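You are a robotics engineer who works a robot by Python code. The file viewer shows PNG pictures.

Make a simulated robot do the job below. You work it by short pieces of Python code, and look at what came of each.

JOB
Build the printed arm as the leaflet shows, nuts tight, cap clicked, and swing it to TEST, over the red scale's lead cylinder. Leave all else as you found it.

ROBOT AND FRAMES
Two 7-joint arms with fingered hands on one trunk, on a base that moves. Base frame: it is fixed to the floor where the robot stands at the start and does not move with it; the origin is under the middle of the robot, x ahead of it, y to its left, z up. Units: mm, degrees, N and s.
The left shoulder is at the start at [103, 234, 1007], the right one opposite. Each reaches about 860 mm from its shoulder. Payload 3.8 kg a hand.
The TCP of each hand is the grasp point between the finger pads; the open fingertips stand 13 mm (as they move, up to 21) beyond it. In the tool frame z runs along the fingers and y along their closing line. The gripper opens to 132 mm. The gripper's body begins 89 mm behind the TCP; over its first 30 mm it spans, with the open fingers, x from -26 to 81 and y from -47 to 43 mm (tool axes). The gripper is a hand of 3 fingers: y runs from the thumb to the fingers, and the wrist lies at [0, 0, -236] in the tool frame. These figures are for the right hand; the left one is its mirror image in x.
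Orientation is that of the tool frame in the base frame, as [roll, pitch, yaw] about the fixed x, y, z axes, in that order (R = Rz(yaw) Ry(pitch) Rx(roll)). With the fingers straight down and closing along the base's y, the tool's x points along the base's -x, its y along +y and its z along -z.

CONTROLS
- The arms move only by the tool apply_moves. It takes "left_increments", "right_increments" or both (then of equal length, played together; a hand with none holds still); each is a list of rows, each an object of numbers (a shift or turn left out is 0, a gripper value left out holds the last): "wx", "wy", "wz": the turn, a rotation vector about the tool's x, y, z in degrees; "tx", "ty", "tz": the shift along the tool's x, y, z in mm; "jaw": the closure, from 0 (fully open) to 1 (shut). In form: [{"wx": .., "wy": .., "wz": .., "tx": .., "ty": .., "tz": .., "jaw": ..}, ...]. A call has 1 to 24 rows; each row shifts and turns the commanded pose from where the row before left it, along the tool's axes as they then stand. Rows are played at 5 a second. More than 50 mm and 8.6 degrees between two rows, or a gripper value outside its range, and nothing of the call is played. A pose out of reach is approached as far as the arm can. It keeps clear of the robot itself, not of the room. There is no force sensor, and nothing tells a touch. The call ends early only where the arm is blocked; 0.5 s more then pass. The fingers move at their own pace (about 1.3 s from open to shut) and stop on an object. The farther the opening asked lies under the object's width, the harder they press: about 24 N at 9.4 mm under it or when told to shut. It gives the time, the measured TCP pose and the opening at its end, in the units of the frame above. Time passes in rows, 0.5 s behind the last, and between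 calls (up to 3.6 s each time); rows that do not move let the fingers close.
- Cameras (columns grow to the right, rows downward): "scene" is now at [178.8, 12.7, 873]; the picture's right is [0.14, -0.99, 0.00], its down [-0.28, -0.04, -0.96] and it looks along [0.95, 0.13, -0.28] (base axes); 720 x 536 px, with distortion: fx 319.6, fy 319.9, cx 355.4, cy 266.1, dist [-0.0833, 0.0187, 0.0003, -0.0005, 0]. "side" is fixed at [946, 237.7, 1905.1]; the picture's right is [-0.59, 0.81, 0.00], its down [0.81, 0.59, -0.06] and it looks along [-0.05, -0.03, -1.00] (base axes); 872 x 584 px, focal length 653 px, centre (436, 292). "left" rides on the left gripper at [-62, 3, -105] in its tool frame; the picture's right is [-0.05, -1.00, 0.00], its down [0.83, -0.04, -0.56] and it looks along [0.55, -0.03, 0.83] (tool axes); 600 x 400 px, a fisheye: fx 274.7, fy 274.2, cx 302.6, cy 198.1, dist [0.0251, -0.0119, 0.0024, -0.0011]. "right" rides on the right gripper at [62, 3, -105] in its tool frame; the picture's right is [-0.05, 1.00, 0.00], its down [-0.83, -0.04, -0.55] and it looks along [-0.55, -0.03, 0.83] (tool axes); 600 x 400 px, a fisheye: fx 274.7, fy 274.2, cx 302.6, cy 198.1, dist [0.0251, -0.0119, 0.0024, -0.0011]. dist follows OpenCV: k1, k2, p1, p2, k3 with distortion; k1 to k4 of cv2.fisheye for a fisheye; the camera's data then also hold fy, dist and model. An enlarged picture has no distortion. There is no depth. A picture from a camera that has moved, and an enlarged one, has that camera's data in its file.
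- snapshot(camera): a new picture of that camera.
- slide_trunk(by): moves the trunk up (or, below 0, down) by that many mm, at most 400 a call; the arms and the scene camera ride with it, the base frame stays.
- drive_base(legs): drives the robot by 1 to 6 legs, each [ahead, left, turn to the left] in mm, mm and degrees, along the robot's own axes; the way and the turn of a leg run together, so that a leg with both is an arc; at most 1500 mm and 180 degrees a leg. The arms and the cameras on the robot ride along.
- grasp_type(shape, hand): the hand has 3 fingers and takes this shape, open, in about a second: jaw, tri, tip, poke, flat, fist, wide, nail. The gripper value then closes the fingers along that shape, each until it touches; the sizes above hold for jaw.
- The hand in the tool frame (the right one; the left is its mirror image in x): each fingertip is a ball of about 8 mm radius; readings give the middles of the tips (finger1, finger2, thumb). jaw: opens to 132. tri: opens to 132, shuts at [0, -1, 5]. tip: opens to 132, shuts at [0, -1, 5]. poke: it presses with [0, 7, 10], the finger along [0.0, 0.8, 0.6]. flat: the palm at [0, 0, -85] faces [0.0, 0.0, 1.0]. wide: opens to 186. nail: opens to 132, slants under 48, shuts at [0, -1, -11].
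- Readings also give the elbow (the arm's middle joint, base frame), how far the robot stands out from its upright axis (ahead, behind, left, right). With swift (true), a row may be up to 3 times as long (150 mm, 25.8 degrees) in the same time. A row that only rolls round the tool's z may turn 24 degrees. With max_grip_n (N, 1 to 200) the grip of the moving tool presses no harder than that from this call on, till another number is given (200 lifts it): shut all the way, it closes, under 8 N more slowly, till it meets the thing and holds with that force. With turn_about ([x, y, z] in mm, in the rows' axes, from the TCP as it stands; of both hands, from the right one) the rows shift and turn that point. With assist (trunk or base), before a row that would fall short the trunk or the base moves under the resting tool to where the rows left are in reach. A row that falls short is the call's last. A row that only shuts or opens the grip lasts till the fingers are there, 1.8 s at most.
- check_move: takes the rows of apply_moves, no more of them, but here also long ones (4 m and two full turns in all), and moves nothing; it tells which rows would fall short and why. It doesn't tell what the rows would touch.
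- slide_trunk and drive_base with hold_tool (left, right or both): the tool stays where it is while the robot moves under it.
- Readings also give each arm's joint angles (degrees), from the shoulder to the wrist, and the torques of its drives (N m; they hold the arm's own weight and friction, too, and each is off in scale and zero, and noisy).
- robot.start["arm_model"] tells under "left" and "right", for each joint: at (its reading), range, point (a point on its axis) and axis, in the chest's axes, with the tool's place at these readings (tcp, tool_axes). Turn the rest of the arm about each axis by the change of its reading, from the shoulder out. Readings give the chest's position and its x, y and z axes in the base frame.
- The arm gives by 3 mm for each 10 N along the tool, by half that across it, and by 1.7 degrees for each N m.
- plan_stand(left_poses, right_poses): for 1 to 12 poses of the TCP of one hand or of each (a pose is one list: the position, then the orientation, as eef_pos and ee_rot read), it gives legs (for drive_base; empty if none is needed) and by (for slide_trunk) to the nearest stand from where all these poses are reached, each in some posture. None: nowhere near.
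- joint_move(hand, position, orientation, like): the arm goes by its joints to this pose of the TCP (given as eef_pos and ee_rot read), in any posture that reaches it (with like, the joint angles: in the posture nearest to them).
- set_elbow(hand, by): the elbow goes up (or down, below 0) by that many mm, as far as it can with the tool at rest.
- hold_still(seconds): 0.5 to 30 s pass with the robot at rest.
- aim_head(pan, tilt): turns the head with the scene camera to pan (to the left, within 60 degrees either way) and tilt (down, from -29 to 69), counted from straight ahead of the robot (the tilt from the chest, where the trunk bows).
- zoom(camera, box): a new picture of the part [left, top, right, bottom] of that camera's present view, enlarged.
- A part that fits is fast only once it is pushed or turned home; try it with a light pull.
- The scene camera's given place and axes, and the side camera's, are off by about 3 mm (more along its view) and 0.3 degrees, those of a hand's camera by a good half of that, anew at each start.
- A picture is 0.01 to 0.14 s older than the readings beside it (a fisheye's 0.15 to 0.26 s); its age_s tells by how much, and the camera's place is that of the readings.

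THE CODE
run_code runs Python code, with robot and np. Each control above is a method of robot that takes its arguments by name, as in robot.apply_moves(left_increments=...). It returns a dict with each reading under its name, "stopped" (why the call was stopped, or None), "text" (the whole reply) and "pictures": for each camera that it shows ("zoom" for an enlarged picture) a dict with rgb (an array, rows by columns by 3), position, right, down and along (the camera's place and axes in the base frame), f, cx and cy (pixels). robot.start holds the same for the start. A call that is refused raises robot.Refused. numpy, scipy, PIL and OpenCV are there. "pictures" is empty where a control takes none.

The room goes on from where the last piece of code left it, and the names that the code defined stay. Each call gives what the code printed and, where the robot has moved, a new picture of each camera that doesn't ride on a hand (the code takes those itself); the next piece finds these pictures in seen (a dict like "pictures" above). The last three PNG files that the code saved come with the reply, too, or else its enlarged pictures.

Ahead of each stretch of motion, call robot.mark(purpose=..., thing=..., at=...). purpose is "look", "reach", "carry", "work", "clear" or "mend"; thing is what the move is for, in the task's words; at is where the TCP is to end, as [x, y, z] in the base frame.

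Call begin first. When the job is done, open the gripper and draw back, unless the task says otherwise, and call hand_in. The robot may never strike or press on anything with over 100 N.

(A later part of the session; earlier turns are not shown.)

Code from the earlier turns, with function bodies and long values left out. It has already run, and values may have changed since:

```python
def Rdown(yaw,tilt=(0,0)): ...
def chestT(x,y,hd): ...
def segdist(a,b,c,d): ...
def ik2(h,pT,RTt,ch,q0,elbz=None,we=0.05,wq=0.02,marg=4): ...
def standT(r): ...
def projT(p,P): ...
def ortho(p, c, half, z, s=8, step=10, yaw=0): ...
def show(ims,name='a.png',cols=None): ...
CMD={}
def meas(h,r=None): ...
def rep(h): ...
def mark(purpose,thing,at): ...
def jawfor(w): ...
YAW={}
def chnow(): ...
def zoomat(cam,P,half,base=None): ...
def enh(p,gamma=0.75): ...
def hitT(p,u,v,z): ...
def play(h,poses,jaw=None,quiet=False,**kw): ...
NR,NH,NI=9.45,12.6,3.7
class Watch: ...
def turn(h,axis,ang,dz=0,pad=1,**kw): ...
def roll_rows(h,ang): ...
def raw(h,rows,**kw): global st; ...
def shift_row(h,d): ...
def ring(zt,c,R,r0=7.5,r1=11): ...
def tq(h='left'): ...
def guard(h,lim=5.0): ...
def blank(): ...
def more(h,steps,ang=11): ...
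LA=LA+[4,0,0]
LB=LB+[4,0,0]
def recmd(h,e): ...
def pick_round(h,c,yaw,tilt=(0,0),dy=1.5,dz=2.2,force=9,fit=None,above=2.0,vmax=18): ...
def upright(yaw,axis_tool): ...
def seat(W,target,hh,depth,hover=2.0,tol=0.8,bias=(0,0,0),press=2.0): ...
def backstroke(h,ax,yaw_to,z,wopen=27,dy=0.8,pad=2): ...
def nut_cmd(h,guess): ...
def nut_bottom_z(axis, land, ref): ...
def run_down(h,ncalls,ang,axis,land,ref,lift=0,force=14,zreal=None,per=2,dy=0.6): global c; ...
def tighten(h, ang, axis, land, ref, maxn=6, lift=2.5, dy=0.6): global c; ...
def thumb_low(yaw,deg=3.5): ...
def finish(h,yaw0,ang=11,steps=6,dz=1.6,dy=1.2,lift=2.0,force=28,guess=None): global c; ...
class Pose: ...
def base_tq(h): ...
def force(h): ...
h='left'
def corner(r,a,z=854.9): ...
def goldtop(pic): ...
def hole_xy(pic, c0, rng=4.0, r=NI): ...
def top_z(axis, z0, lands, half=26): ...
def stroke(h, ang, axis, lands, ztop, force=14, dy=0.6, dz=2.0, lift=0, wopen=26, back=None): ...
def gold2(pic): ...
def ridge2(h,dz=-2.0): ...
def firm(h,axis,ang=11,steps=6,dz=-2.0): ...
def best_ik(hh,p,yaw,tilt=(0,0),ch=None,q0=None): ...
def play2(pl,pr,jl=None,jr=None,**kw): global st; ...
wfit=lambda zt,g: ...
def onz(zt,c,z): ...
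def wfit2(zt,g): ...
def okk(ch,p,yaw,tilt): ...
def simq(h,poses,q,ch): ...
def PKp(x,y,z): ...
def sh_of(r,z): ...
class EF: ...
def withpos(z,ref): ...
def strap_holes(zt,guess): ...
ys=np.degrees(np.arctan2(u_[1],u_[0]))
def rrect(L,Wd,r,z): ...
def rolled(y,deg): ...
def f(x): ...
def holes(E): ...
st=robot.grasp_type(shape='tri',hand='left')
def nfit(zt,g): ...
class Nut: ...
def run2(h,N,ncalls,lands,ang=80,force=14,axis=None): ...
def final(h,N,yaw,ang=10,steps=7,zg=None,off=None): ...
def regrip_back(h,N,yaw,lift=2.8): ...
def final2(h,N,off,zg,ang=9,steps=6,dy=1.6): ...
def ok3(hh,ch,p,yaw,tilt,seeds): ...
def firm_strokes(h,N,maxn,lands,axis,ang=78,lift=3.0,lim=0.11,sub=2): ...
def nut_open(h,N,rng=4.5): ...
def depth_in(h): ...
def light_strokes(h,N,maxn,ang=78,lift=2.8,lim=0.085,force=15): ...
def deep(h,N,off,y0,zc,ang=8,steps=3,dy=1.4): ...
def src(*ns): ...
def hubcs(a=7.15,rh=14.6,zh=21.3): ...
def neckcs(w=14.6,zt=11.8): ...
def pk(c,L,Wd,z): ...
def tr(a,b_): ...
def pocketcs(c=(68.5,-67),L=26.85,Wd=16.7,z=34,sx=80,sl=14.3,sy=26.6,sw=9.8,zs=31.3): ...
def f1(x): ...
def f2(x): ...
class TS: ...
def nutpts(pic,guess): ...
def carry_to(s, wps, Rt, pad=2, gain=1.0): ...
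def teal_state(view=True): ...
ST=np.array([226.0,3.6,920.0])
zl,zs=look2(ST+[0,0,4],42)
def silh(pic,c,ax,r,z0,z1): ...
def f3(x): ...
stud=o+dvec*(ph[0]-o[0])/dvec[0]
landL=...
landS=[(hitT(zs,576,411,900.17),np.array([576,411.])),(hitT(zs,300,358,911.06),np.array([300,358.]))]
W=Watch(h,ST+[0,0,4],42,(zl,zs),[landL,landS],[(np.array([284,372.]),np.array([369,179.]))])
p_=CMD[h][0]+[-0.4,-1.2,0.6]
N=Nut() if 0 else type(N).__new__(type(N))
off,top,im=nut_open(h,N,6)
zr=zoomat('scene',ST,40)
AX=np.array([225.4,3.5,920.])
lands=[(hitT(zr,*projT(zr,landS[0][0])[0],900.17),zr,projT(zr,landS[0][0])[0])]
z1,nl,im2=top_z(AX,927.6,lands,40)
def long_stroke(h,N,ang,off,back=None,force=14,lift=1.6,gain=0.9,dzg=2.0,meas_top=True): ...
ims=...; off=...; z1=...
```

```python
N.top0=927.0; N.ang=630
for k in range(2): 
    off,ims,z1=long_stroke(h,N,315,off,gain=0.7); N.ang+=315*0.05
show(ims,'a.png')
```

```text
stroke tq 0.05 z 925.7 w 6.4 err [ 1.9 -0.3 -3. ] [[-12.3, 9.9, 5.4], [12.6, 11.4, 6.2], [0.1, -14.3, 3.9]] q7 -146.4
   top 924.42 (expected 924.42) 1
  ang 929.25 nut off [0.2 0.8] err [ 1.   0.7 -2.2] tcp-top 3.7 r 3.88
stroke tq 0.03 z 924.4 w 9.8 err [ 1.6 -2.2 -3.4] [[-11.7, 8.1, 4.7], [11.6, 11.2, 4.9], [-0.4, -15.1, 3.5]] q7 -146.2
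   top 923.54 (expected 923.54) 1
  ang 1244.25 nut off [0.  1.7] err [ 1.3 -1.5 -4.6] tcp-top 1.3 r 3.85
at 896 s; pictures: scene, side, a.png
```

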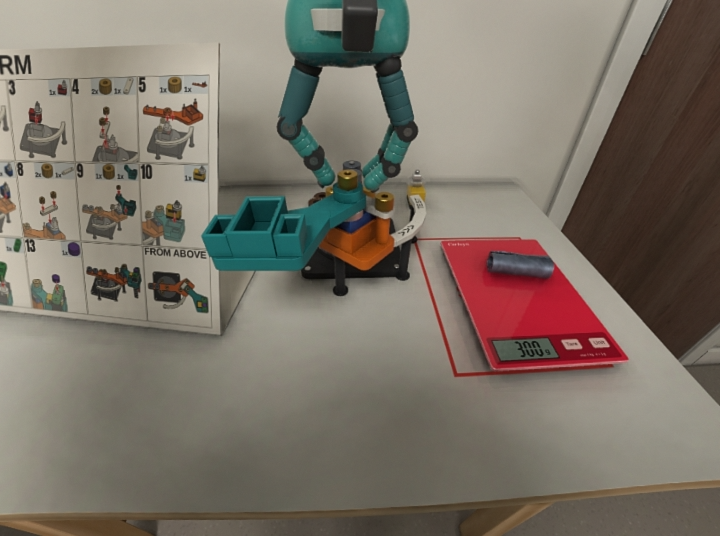

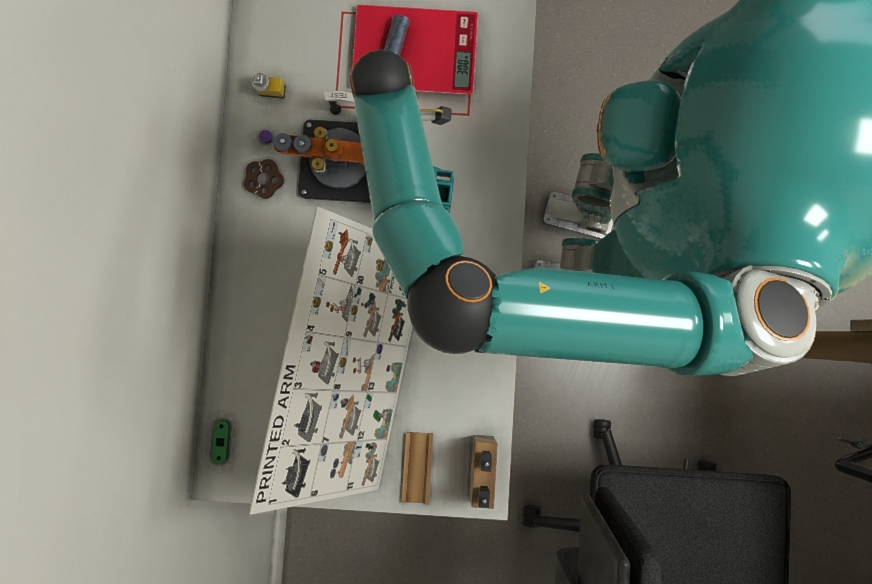

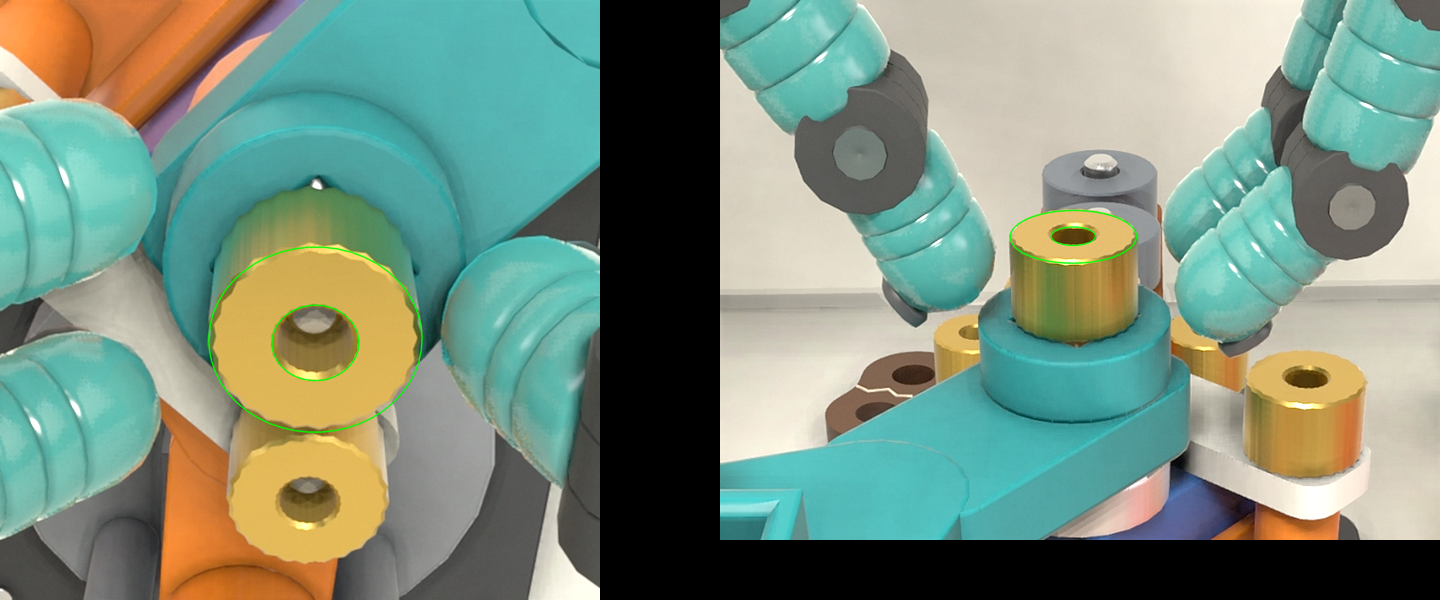

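```python
e=(meas(h)[0]-CMD[h][0]); N.ez=-3.8
d=np.r_[off[:2]*0.8,925.0-N.ez-CMD[h][0][2]]; print(d)
raw(h,[shift_row(h,d),dict(jaw=jawfor(2))]+roll_rows(h,-115),max_grip_n=17); tot=115
def pr(): print(tot,'tq',st[h+'_joint torques'][6],'z %.1f'%meas(h)[0][2],'w',st[h+'_grip_width'],'err',(meas(h)[0]-CMD[h][0]).round(1),st[h+'_fingertips'])
pr()
while tot<300 and st[h+'_joint torques'][6]>-0.07:
    raw(h,roll_rows(h,-45)); tot+=45; pr(); guard(h,5.5)
ph,am,rt,zt=ridge2(h,922.9-meas(h)[0][2]); print(rt,YAW[h]); show([enh(zt),enh(zoomat('scene',ST,40))],'a.png')
```

```text
[ 0.03  1.33 -0.61]
115 tq -0.02 z 923.6 w 10.6 err [ 2.7 -4.  -5.2] [[-11.4, 15.2, 6.5], [11.8, 4.2, 2.2], [-0.5, -13.0, 3.1]]
160 tq -0.07 z 924.5 w 10.1 err [ 0.1 -3.8 -4.3] [[-11.4, 15.2, 6.5], [11.2, 4.4, 3.4], [-0.5, -13.0, 3.1]]
[-3.16  1.88  1.6 ] 21.0
at 903 s; pictures: scene, side, a.png
```

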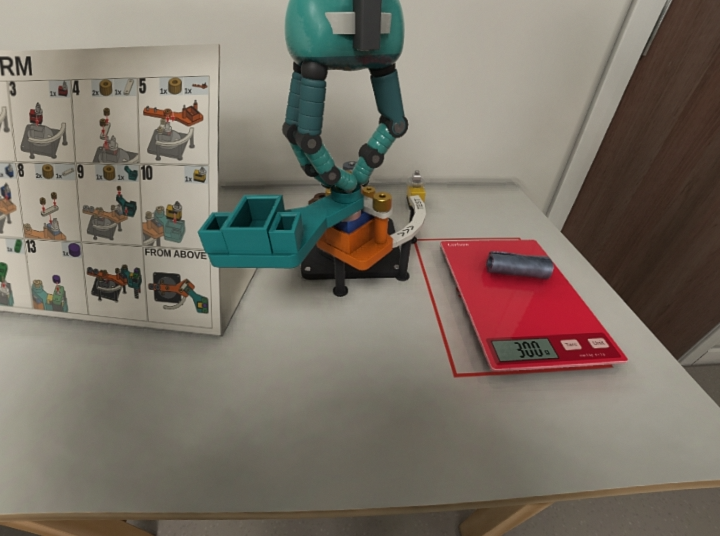

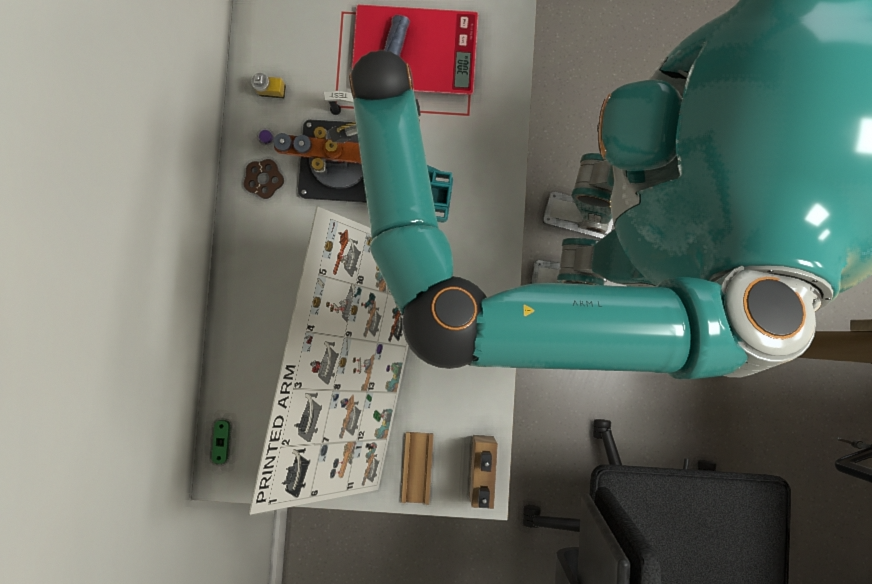

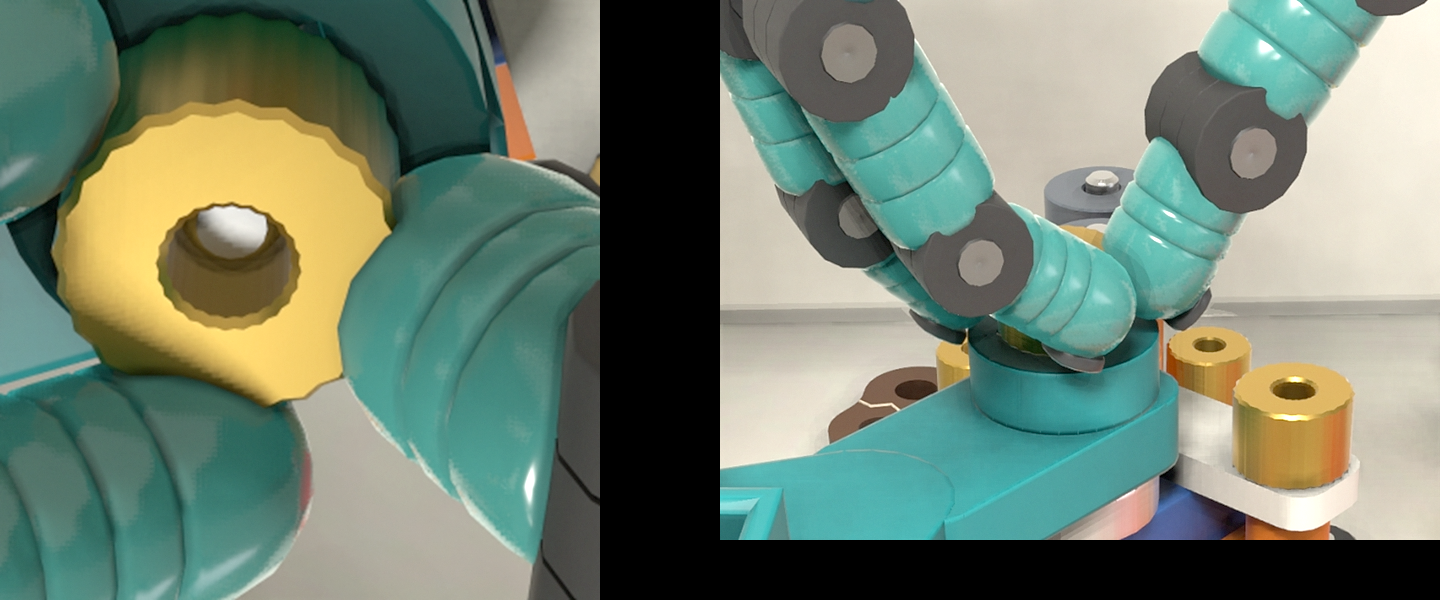

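```python
print(CMD[h][0],meas(h)[0])
raw(h,[dict(jaw=jawfor(27),tz=-1.2),dict(tz=-1.3)]+roll_rows(h,45)+[dict(tz=0.0)]*2); rep(h)
N.ang=1450; off,top,im=nut_open(h,N,6); z1,nl,im2=top_z(AX+[0,3,0],923.0,lands,40); print(z1); show([im,im2],'a.png')
```

```text
[223.22   5.89 928.8 ] [223.31   2.06 924.5 ]
left p [225.6   4.3 928. ] yaw 66.4 zax [-0.  0. -1.] err [ 2.3 -1.6 -3.3] [0.1 0.2 0.4] w 29.5 t 904.5 stopped None
   q [103.2, 38.5, -94.7, 88.8, -78.0, 71.8, 52.6] elb [ 128.  273. 1253.] tips [[-12.4, 21.1, 4.5], [11.9, 21.7, 4.8], [-0.2, -22.4, 3.9]]
  ang 1450 nut off [ 1.2 -1.5] err [ 2.3 -1.6 -3.3] tcp-top 5.0 r 3.79
920.8
at 904 s; pictures: scene, side, a.png
```

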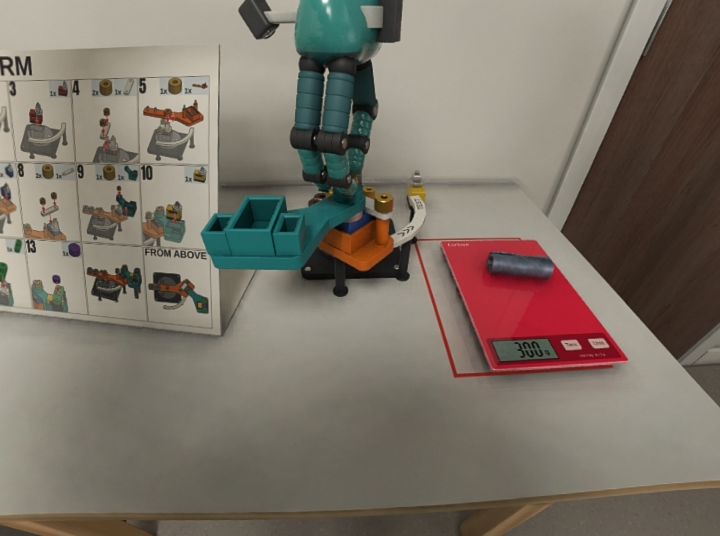

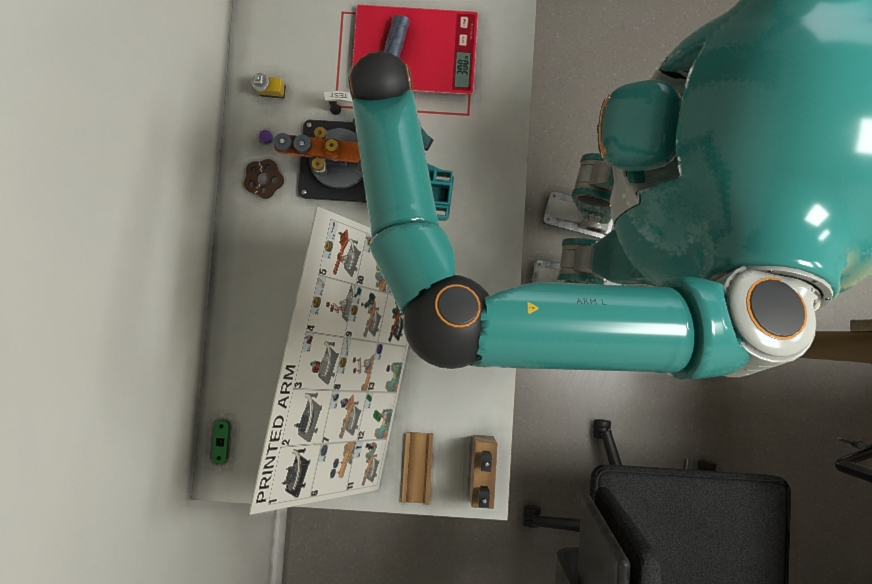

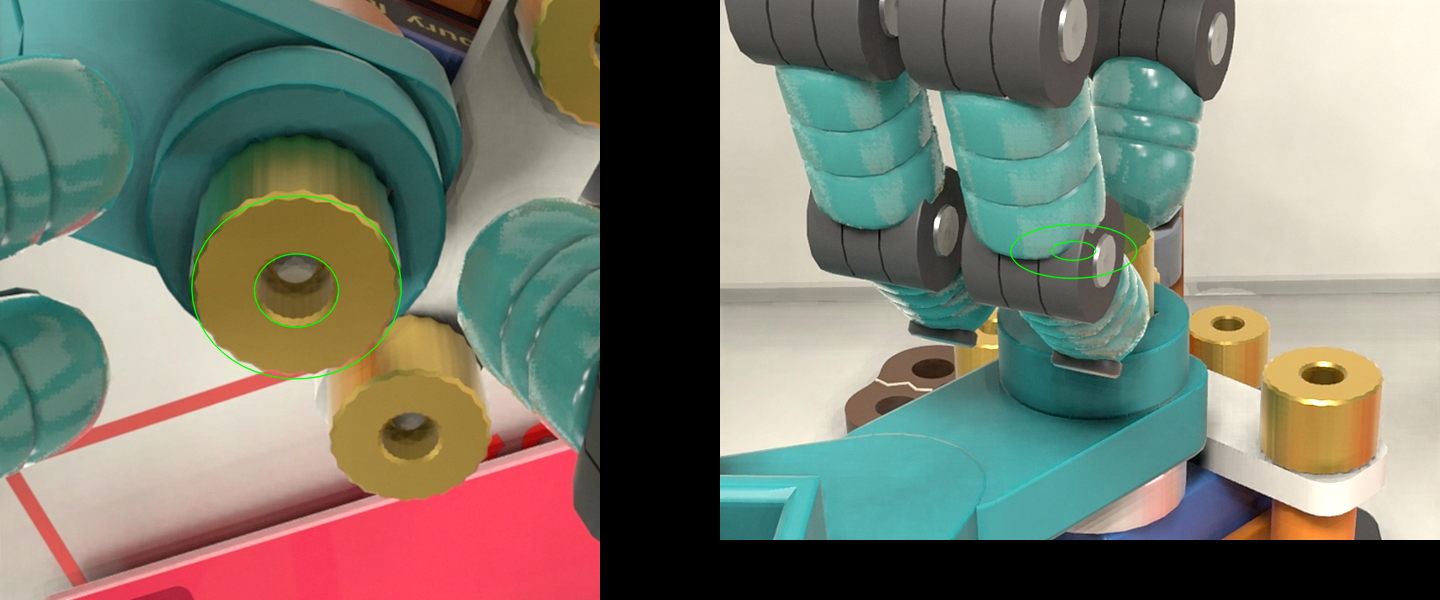

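```python
d=np.r_[off[:2]+CMD[h][1][:2,0]*-0.3-CMD[h][1][:2,1]*0.3,925.2-meas(h)[0][2]]; print(d)
raw(h,[shift_row(h,d),dict(tz=0.0),dict(jaw=jawfor(3)),dict(tz=0.0)],max_grip_n=19); tq(h); print(st['left_grip_width'],meas(h)[0])
r=firm(h,CMD[h][0]+CMD[h][1]@np.array([0,1.0,0]),ang=8,steps=3,dz=922.9-meas(h)[0][2]); print(r[:2]); tq(h)
show([enh(r[2])],'a.png')
```

```text
[ 1.57 -1.35 -2.8 ]
  torques [11.46, 3.06, 7.74, -0.88, 0.23, 0.28, 0.05] lag 0.2 err [ 1.1 -0.3 -3.5] [[-12.1, 9.5, 4.7], [11.5, 10.2, 4.7], [0.3, -14.2, 2.4]]
11.2 [225.86   4.23 925.  ]
  nut in tool [0.  1.8 2.1] amp 1.48
  nut turned 6.2 of 8 amp 1.41 tq 0.04 w 10.5 z 923.9 in tool [0.2 1.5 2.1] err [ 1.4 -0.7 -4.6]
  nut turned 8.9 of 8 amp 1.52 tq 0.08 w 10.6 z 923.6 in tool [0.1 1.5 2.1] err [ 1.1 -1.  -4.9]
  nut turned 5.5 of 8 amp 1.53 tq 0.02 w 10.4 z 924.4 in tool [0.1 2.  2.1] err [ 2.1 -1.3 -4.1]
(np.float64(20.566907687904774), 0)
  torques [11.08, 3.56, 7.5, -0.61, -0.03, 0.29, 0.02] lag 0.0 err [ 2.1 -1.3 -4.1] [[-12.2, 9.9, 4.7], [12.3, 10.5, 4.1], [0.0, -12.7, 2.5]]
at 909 s; pictures: scene, side, a.png
```

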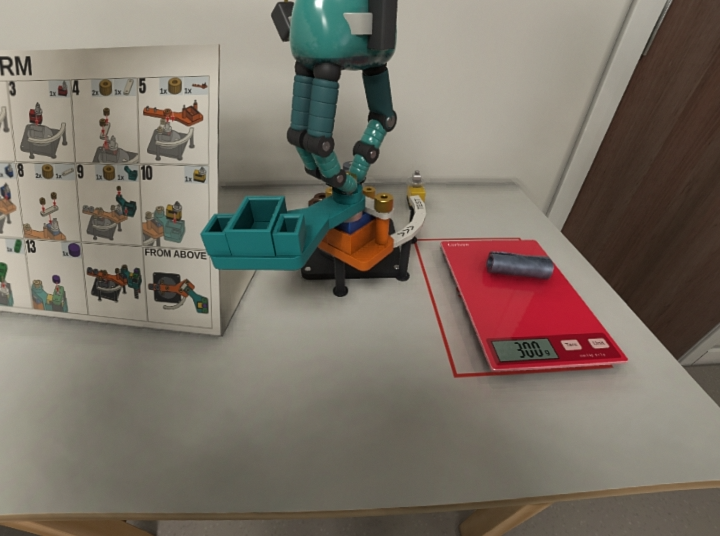

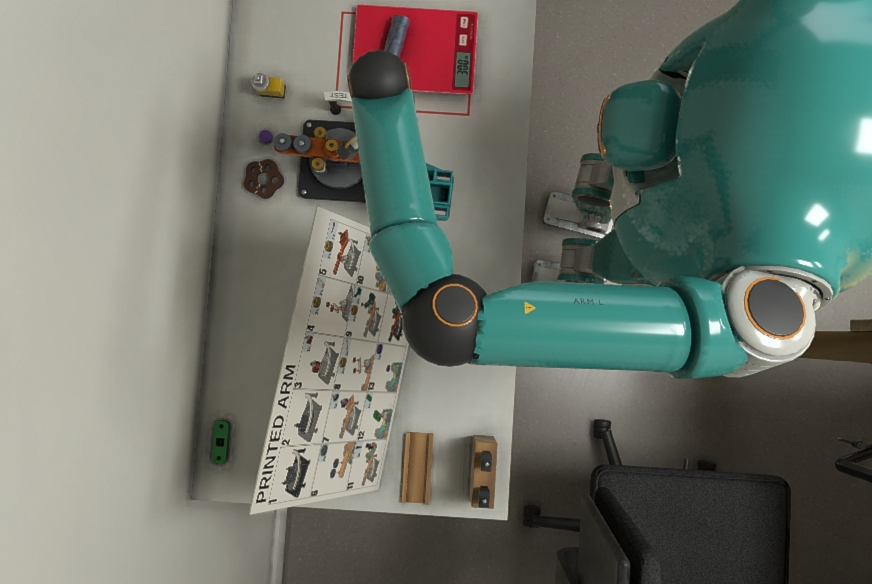

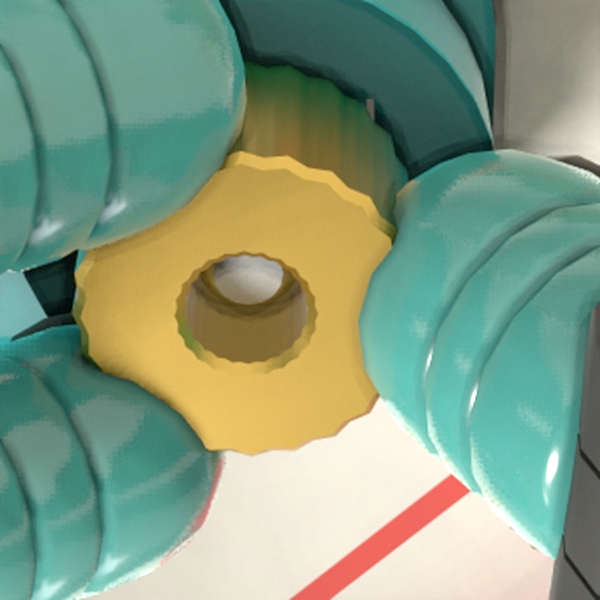

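```python
axC=CMD[h][0]+CMD[h][1]@np.array([0,1.5,0])
ph,am,rt,zt=ridge2(h,922.9-meas(h)[0][2])
for k in range(4):
    turn(h,axC,-37.5,pad=1,quiet=True)
    p2,am,rt,zt=ridge2(h,922.9-meas(h)[0][2]); d=(ph-p2)%15; ph=p2; t=st[h+'_joint torques'][6]
    print(YAW[h],'phase %.1f (7.5 if it follows)'%d,'amp %.2f'%am,'tq',t,'w',st[h+'_grip_width'],'in tool',rt.round(1),'err',(meas(h)[0]-CMD[h][0]).round(1),st[h+'_fingertips'])
    if t<-0.08 or np.linalg.norm(rt[:2]-[0,1.5])>2.5: break
show([enh(zt),enh(zoomat('scene',ST,40))],'a.png')
```

```text
4.5 phase 1.4 (7.5 if it follows) amp 0.62 tq -0.02 w 9.9 in tool [-0.   1.8  1.7] err [ 2.2 -1.  -3.9] [[-11.4, 9.8, 4.8], [12.2, 9.6, 5.1], [0.0, -12.7, 2.5]]
-33.0 phase 0.9 (7.5 if it follows) amp 0.26 tq 0.05 w 10.7 in tool [-1.6  2.2  2.3] err [ 0.3  0.1 -3.3] [[-11.8, 12.5, 3.9], [11.9, 7.9, 3.4], [0.0, -12.7, 2.5]]
-70.5 phase 1.1 (7.5 if it follows) amp 1.71 tq -0.02 w 9.6 in tool [-3.2  3.2  2.9] err [ 1.1 -0.3 -2.7] [[-11.6, 14.8, 5.5], [11.3, 6.9, 4.2], [-0.1, -11.4, 3.5]]
at 914 s; pictures: scene, side, a.png
```

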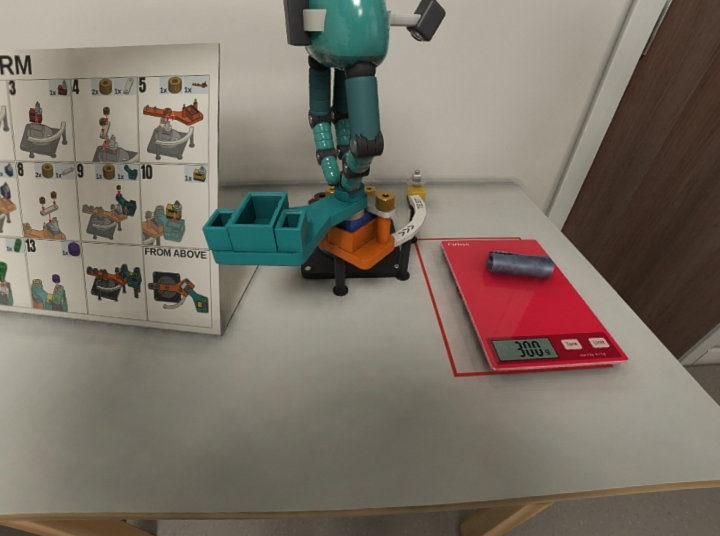

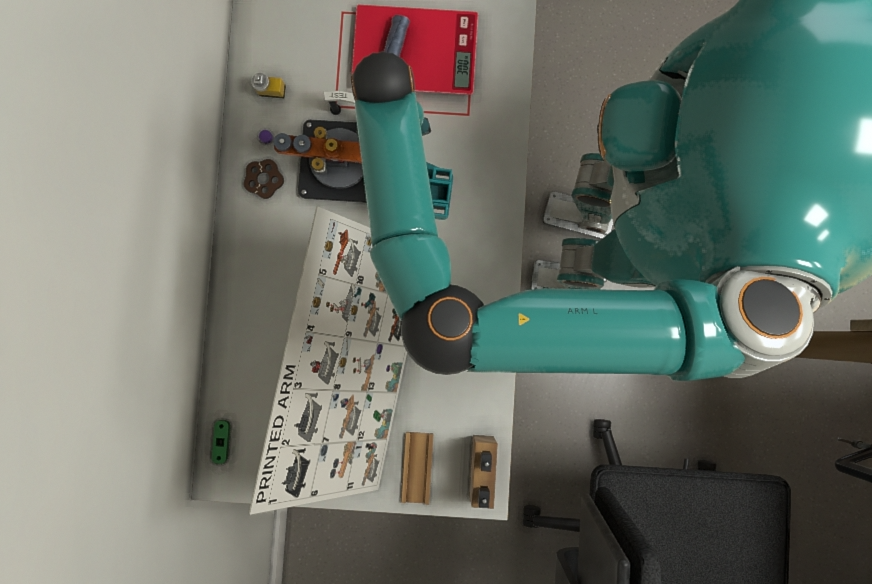

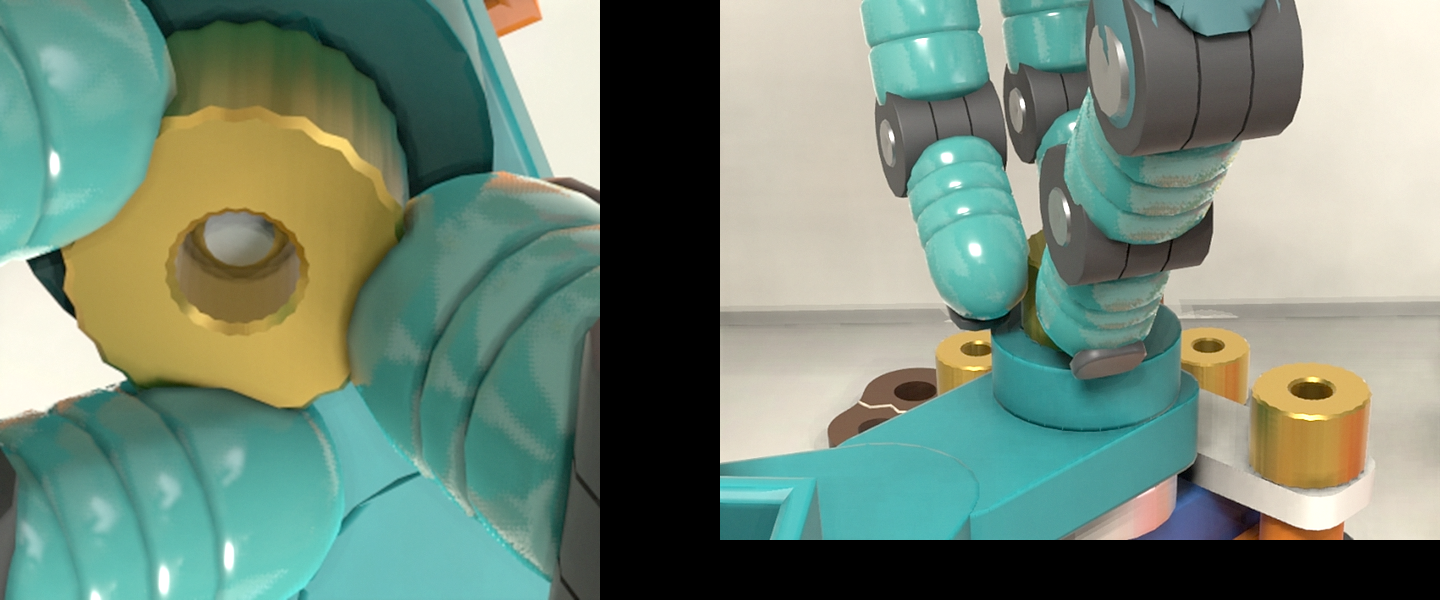

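```python
raw(h,[dict(jaw=jawfor(27),tz=-1.0),dict(tz=-1.0)]+roll_rows(h,70.5)+[dict(tz=0.0)]*2); rep(h)
N.ang=1540; off,top,im=nut_open(h,N,6); z1,nl,im2=top_z(AX+[0,1,0],922.8,lands,40); print(z1); 
a=zoomat('scene',[225,4,914],22); show([im,enh(a)],'a.png')
```

```text
left p [223.5   5.1 927.9] yaw 0.0 zax [-0.  0. -1.] err [ 1.4  0.3 -2.6] [0.1 0.  0. ] w 27.3 t 916.1 stopped None
   q [101.2, 38.6, -91.4, 89.0, -80.4, 74.1, -13.0] elb [ 130.  275. 1239.] tips [[-12.9, 22.2, 5.7], [11.5, 20.3, 5.6], [0.0, -22.4, 3.9]]
  ang 1540 nut off [ 1.2 -2.9] err [ 1.4  0.3 -2.6] tcp-top 5.0 r 3.89
922.8
at 916 s; pictures: scene, side, a.png
```

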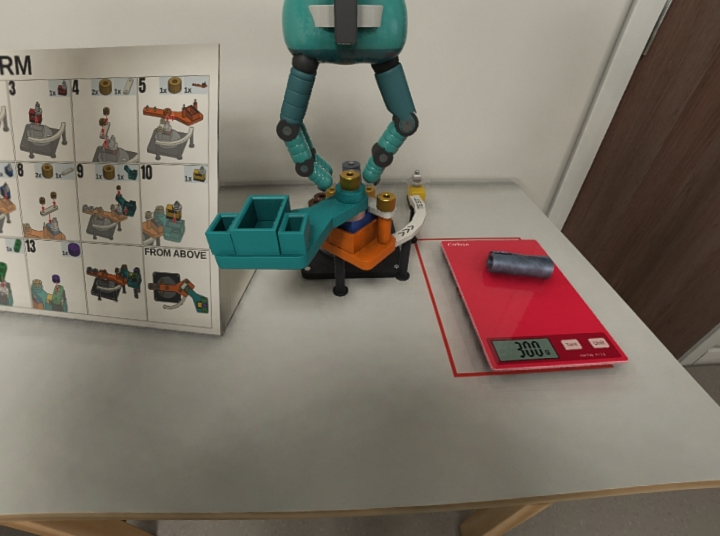

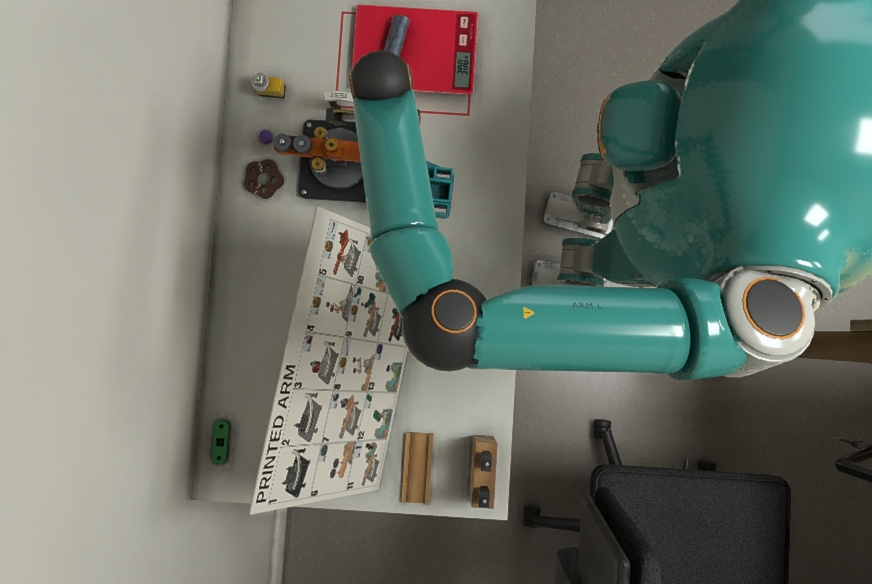

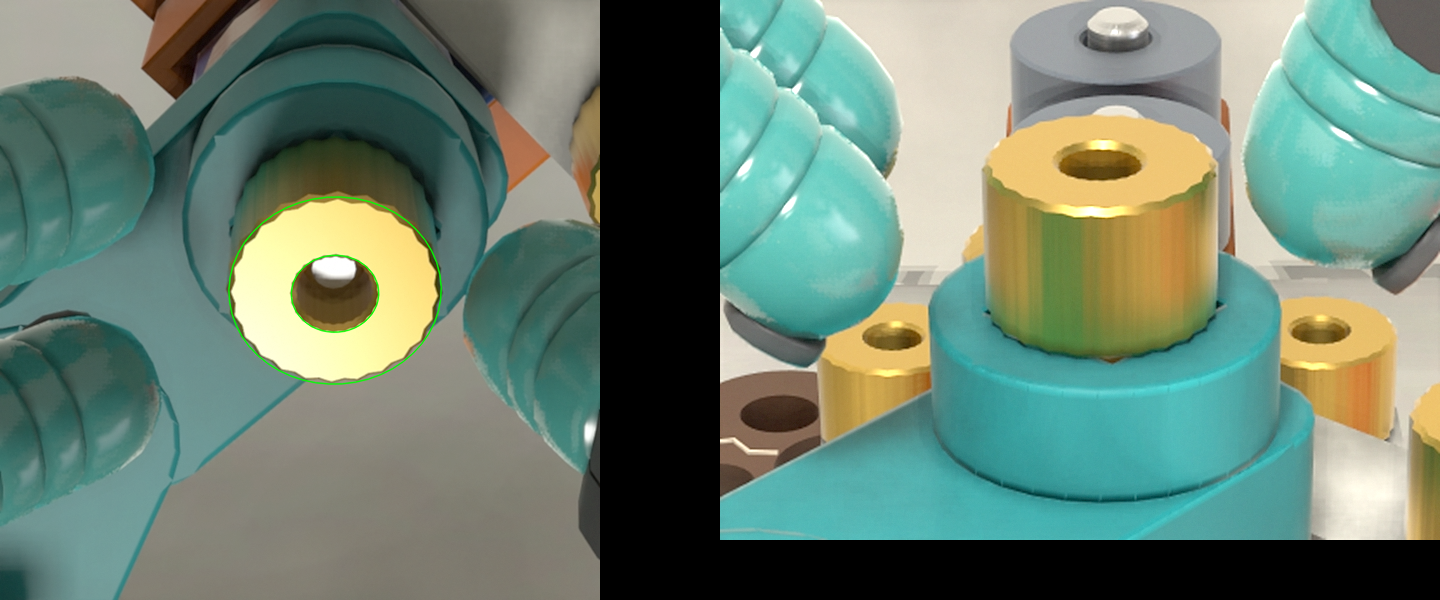

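```python
d=np.r_[off[:2]-CMD[h][1][:2,1]*0.5,924.9-meas(h)[0][2]]; print(d)
raw(h,[shift_row(h,d),dict(tz=0.0),dict(jaw=jawfor(3)),dict(tz=0.0)],max_grip_n=20); tq(h); print(st['left_grip_width'],meas(h)[0])
r=firm(h,CMD[h][0]+CMD[h][1]@np.array([0,1.3,0]),ang=11,steps=8,dz=922.7-meas(h)[0][2]); print(r[:2]); tq(h)
show([enh(r[2])],'a.png')
```

```text
[ 1.22 -3.39 -3.  ]
  torques [11.32, 3.39, 8.04, -1.32, 0.05, 0.2, 0.04] lag -0.1 err [ 1.8  0.3 -3.4] [[-12.2, 11.0, 5.8], [12.2, 11.4, 3.9], [0.1, -12.5, 2.7]]
10.3 [225.12   1.74 924.1 ]
  nut in tool [-1.2  1.6  1.4] amp 0.48
  nut turned 8.3 of 11 amp 0.15 tq -0.08 w 9.7 z 924.0 in tool [-3.9  0.6  1.4] err [ 2.3  0.6 -3.5]
  nut turned 7.6 of 11 amp 0.37 tq -0.15 w 9.6 z 924.1 in tool [-0.8  2.6  1.4] err [ 2.3  0.2 -3.4]
  nut turned -0.6 of 11 amp 0.22 tq -0.1 w 9.6 z 924.6 in tool [-2.   2.5  1.4] err [ 0.7 -1.1 -2.9]
  nut turned 0.9 of 11 amp 0.38 tq -0.12 w 9.2 z 923.8 in tool [-2.3  2.6  1.4] err [ 0.4 -1.4 -3.7]
  nut turned 6.8 of 11 amp 0.00 tq -0.13 w 8.9 z 924.7 in tool [-2.7  3.   1.4] err [ 0.6 -0.  -2.8]
  nut turned 7.0 of 11 amp 2.08 tq -0.2 w 8.6 z 925.2 in tool [-3.6  3.5  1.4] err [ 0.4  0.2 -2.3]
  nut turned -2.0 of 11 amp 1.87 tq -0.09 w 8.3 z 925.5 in tool [-3.1  2.9  1.4] err [ 1.6 -0.1 -2. ]
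  nut turned -0.6 of 11 amp 0.60 tq -0.09 w 9.5 z 924.5 in tool [-2.1  2.6  1.4] err [ 1.5 -1.1 -3. ]
(np.float64(27.59625318908135), 2)
  torques [11.08, 3.19, 7.65, -0.55, -0.26, -0.36, -0.09] lag 0.1 err [ 1.5 -1.1 -3. ] [[-12.1, 12.7, 4.6], [12.0, 7.6, 4.5], [-0.4, -12.0, 2.7]]
at 926 s; pictures: scene, side, a.png
```

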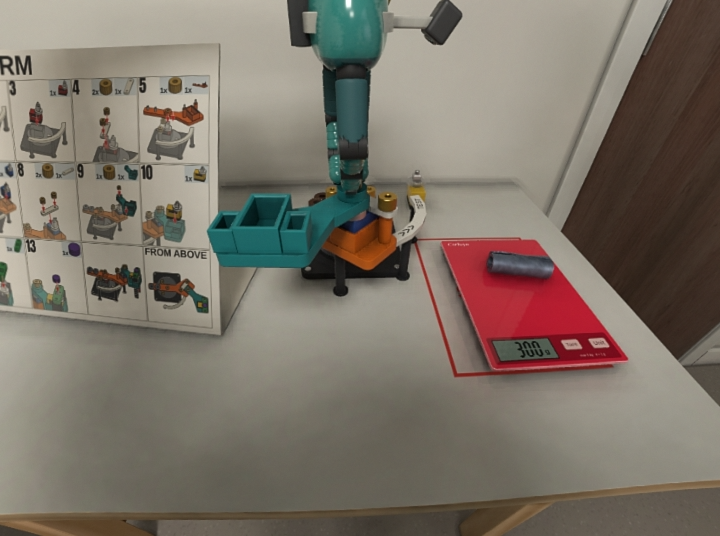

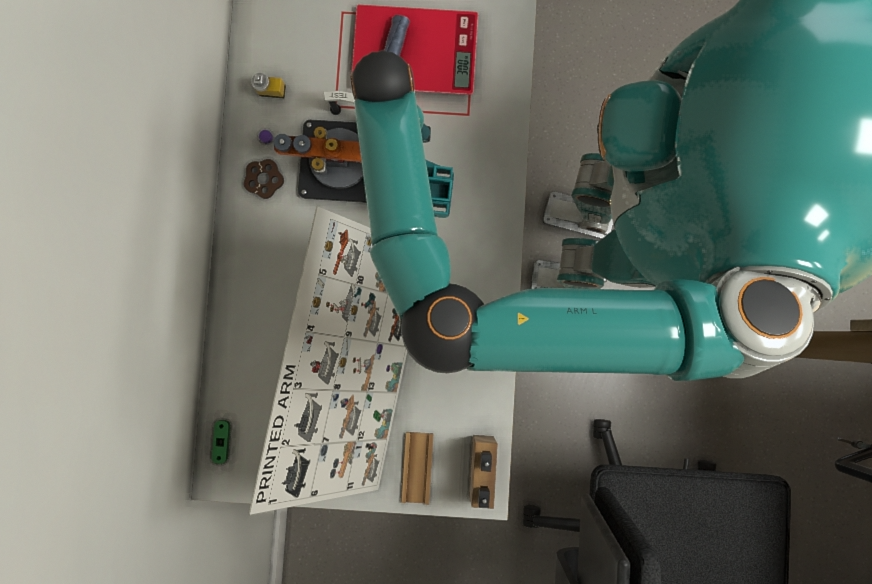

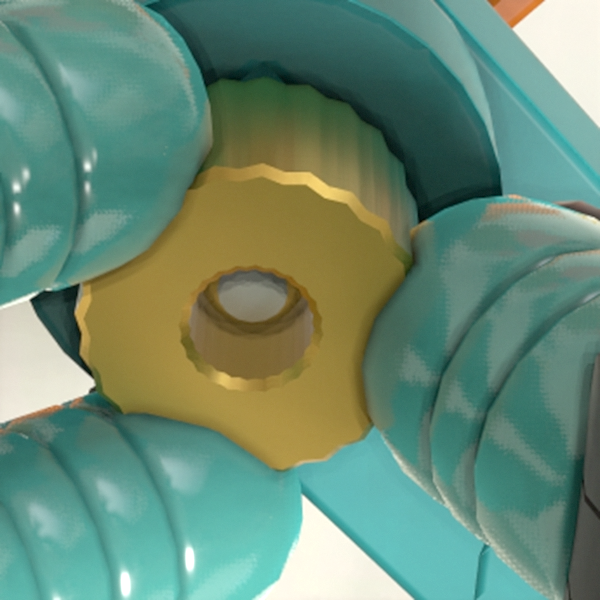

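```python
d=CMD[h][1]@np.array([-0.9,0.5,0]); 
raw(h,[dict(shift_row(h,d),jaw=jawfor(0.5))],max_grip_n=24)
r=firm(h,CMD[h][0]+CMD[h][1]@np.array([-0.8,2.0,0]),ang=8,steps=3,dz=922.7-meas(h)[0][2]); print(r[:2]); tq(h)
show([enh(r[2])],'a.png')
```

```text
nut in tool [-1.8  2.6  1.9] amp 0.66
  nut turned 1.2 of 8 amp 2.06 tq -0.14 w 8.8 z 923.7 in tool [-1.7  3.1  1.9] err [ 2.  -0.4 -3.8]
  nut turned 1.4 of 8 amp 1.39 tq -0.19 w 8.4 z 923.8 in tool [-2.   3.1  1.9] err [ 1.9 -0.4 -3.7]
  nut turned -0.2 of 8 amp 1.24 tq -0.2 w 8.3 z 924.4 in tool [-2.5  3.2  1.9] err [ 0.4 -0.  -3.1]
(np.float64(2.4172386684504303), 3)
  torques [11.12, 2.43, 8.31, -0.11, -0.1, -0.56, -0.2] lag 0.5 err [ 0.4 -0.  -3.1] [[-11.9, 14.0, 5.0], [12.3, 3.1, 2.7], [-0.4, -12.0, 2.7]]
at 929 s; pictures: scene, side, a.png
```

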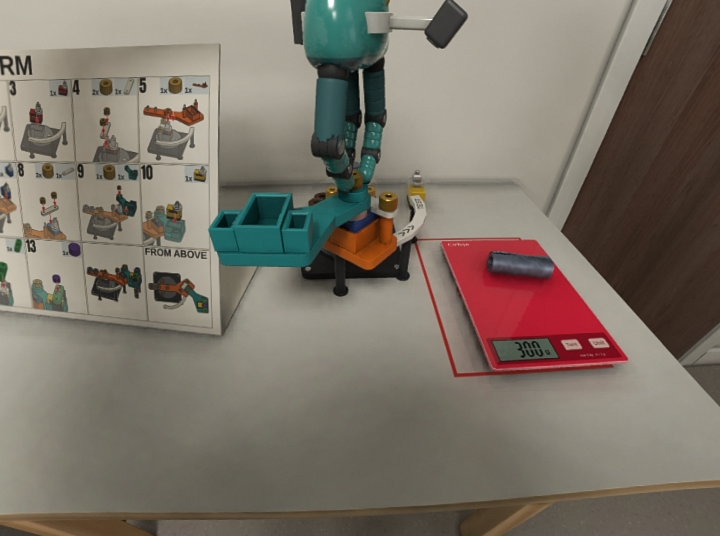

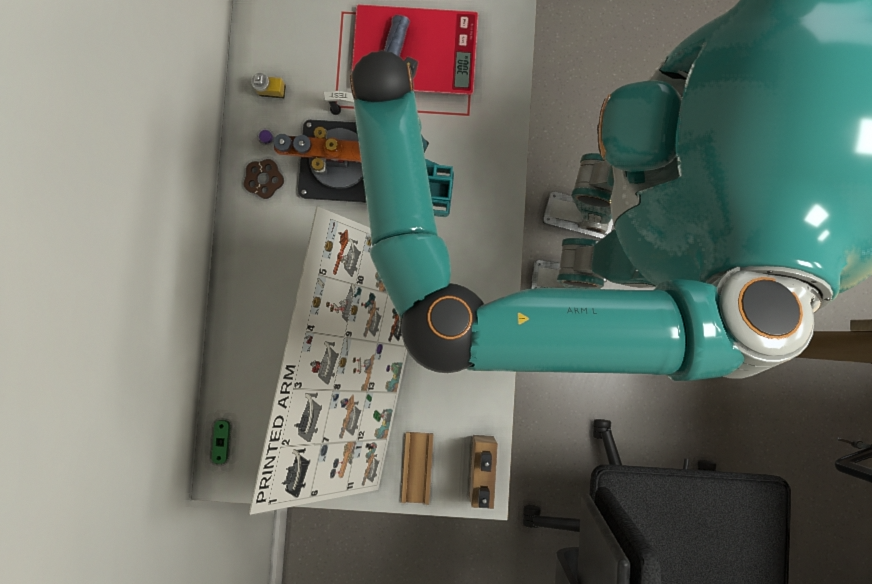

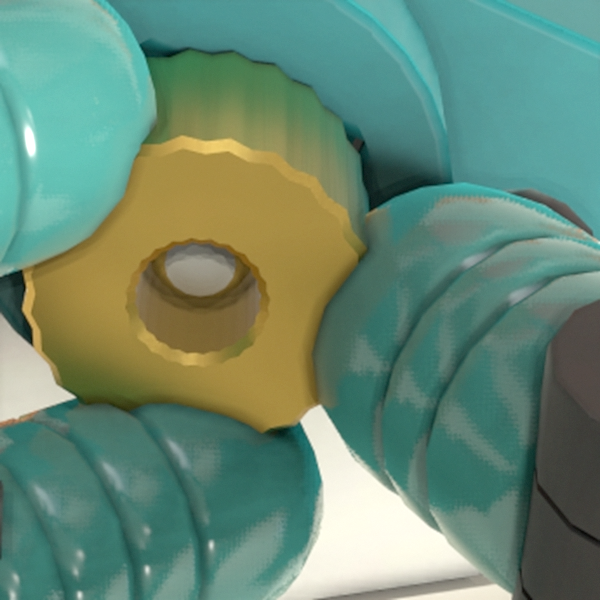

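```python
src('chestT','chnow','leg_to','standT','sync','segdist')
print(standT(st)); print(chnow()[0], chestT(standT(st))[0] if 1 else '')
ys=zoomat('scene',[462,-122,790],45); yd=zoomat('side',[462,-122,790],45)
show([enh(ys),ortho(yd,[462,-122],40,794.9,s=7)],'a.png')
```

```text
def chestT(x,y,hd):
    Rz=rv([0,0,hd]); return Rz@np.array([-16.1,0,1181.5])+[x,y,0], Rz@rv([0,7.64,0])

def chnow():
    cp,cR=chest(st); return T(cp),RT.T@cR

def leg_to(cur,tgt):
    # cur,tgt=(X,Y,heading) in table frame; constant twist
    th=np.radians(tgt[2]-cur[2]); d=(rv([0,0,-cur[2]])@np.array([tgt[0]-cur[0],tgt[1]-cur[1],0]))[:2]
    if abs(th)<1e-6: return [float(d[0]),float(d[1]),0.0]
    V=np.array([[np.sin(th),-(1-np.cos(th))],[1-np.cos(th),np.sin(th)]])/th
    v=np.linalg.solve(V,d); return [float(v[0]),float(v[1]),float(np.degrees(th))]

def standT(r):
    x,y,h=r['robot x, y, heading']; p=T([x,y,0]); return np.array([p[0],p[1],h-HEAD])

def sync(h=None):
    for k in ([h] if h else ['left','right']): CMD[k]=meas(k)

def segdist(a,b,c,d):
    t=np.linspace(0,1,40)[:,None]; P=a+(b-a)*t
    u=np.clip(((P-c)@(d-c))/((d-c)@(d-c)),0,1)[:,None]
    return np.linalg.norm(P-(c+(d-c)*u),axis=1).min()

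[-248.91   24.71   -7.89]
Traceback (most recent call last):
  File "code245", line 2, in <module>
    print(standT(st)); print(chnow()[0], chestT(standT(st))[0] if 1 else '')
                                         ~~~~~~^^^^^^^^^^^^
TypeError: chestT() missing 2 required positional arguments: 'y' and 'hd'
at 929 s; pictures: none, as the robot has not moved
```

```python
print(chnow()[0], chestT(*standT(st))[0])
ys=zoomat('scene',[462,-122,790],45); yd=zoomat('side',[462,-122,790],45)
show([enh(ys),ortho(yd,[462,-122],40,794.9,s=7)],'a.png')
qn=np.array(st['left_joint angles'])
seeds=[[100,38,-100,90,-75,65,0],[90,10,-90,40,-80,70,0],[110,60,-110,120,-80,60,0],[100,90,-125,125,-90,55,-50]]
def test(stand,items):
    ch=chestT(*stand); out=[]
    for nm,p,yaw,tl in items:
        best=None
        for q0 in seeds:
            for q7 in (0,120,-120):
                q0=list(q0); q0[6]=q7
                q,e,pts=ik2('left',np.array(p,float),Rdown(yaw,tl),ch,np.array(q0,float),marg=4)
                if best is None or e<best[0]-0.3: best=(e,q,pts)
                if e<0.5: break
            if best[0]<0.5: break
        e,q,pts=best; out.append('%s e%.0f q4 %.0f q7 %.0f clr %.0f'%(nm,e,q[3],q[6],segdist(pts[3],pts[5],LA,LB)))
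    print(stand,' | '.join(out))
items=[('ypick',(454,-122,795),180,(0,0)),('yover',(454,-122,850),180,(0,0)),('yplace',(165,72,932),0,(0,0)),('yhover',(165,72,965),0,(0,0))]
for s_ in [(-155,-10,-32),(-170,-10,-32),(-180,-30,-30),(-190,-50,-28),(-170,-60,-24),(-160,-80,-20),(-200,-80,-30),(-160,-40,-40)]: test(s_,items)
```

```text
[-265.55   26.83 1181.  ] [-264.86   26.92 1181.5 ]
(-155, -10, -32) ypick e0 q4 57 q7 152 clr 137 | yover e0 q4 63 q7 154 clr 169 | yplace e35 q4 140 q7 10 clr 191 | yhover e36 q4 140 q7 5 clr 217
(-170, -10, -32) ypick e0 q4 51 q7 148 clr 134 | yover e0 q4 57 q7 150 clr 165 | yplace e27 q4 140 q7 10 clr 195 | yhover e29 q4 140 q7 5 clr 220
(-180, -30, -30) ypick e0 q4 47 q7 144 clr 136 | yover e0 q4 54 q7 147 clr 165 | yplace e23 q4 140 q7 6 clr 196 | yhover e24 q4 140 q7 1 clr 221
(-190, -50, -28) ypick e0 q4 43 q7 140 clr 141 | yover e0 q4 50 q7 143 clr 166 | yplace e17 q4 140 q7 2 clr 199 | yhover e18 q4 140 q7 -2 clr 224
(-170, -60, -24) ypick e0 q4 46 q7 142 clr 139 | yover e0 q4 53 q7 144 clr 166 | yplace e20 q4 140 q7 1 clr 196 | yhover e21 q4 140 q7 -3 clr 221
(-160, -80, -20) ypick e0 q4 47 q7 138 clr 161 | yover e0 q4 54 q7 139 clr 194 | yplace e20 q4 140 q7 -2 clr 196 | yhover e21 q4 140 q7 -7 clr 220
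(-200, -80, -30) ypick e0 q4 50 q7 140 clr 148 | yover e0 q4 57 q7 142 clr 174 | yplace e20 q4 140 q7 -6 clr 194 | yhover e21 q4 140 q7 -8 clr 219
(-160, -40, -40) ypick e0 q4 74 q7 158 clr 162 | yover e0 q4 79 q7 159 clr 190 | yplace e58 q4 140 q7 -1 clr 166 | yhover e60 q4 140 q7 -3 clr 195
at 929 s; pictures: a.png
```

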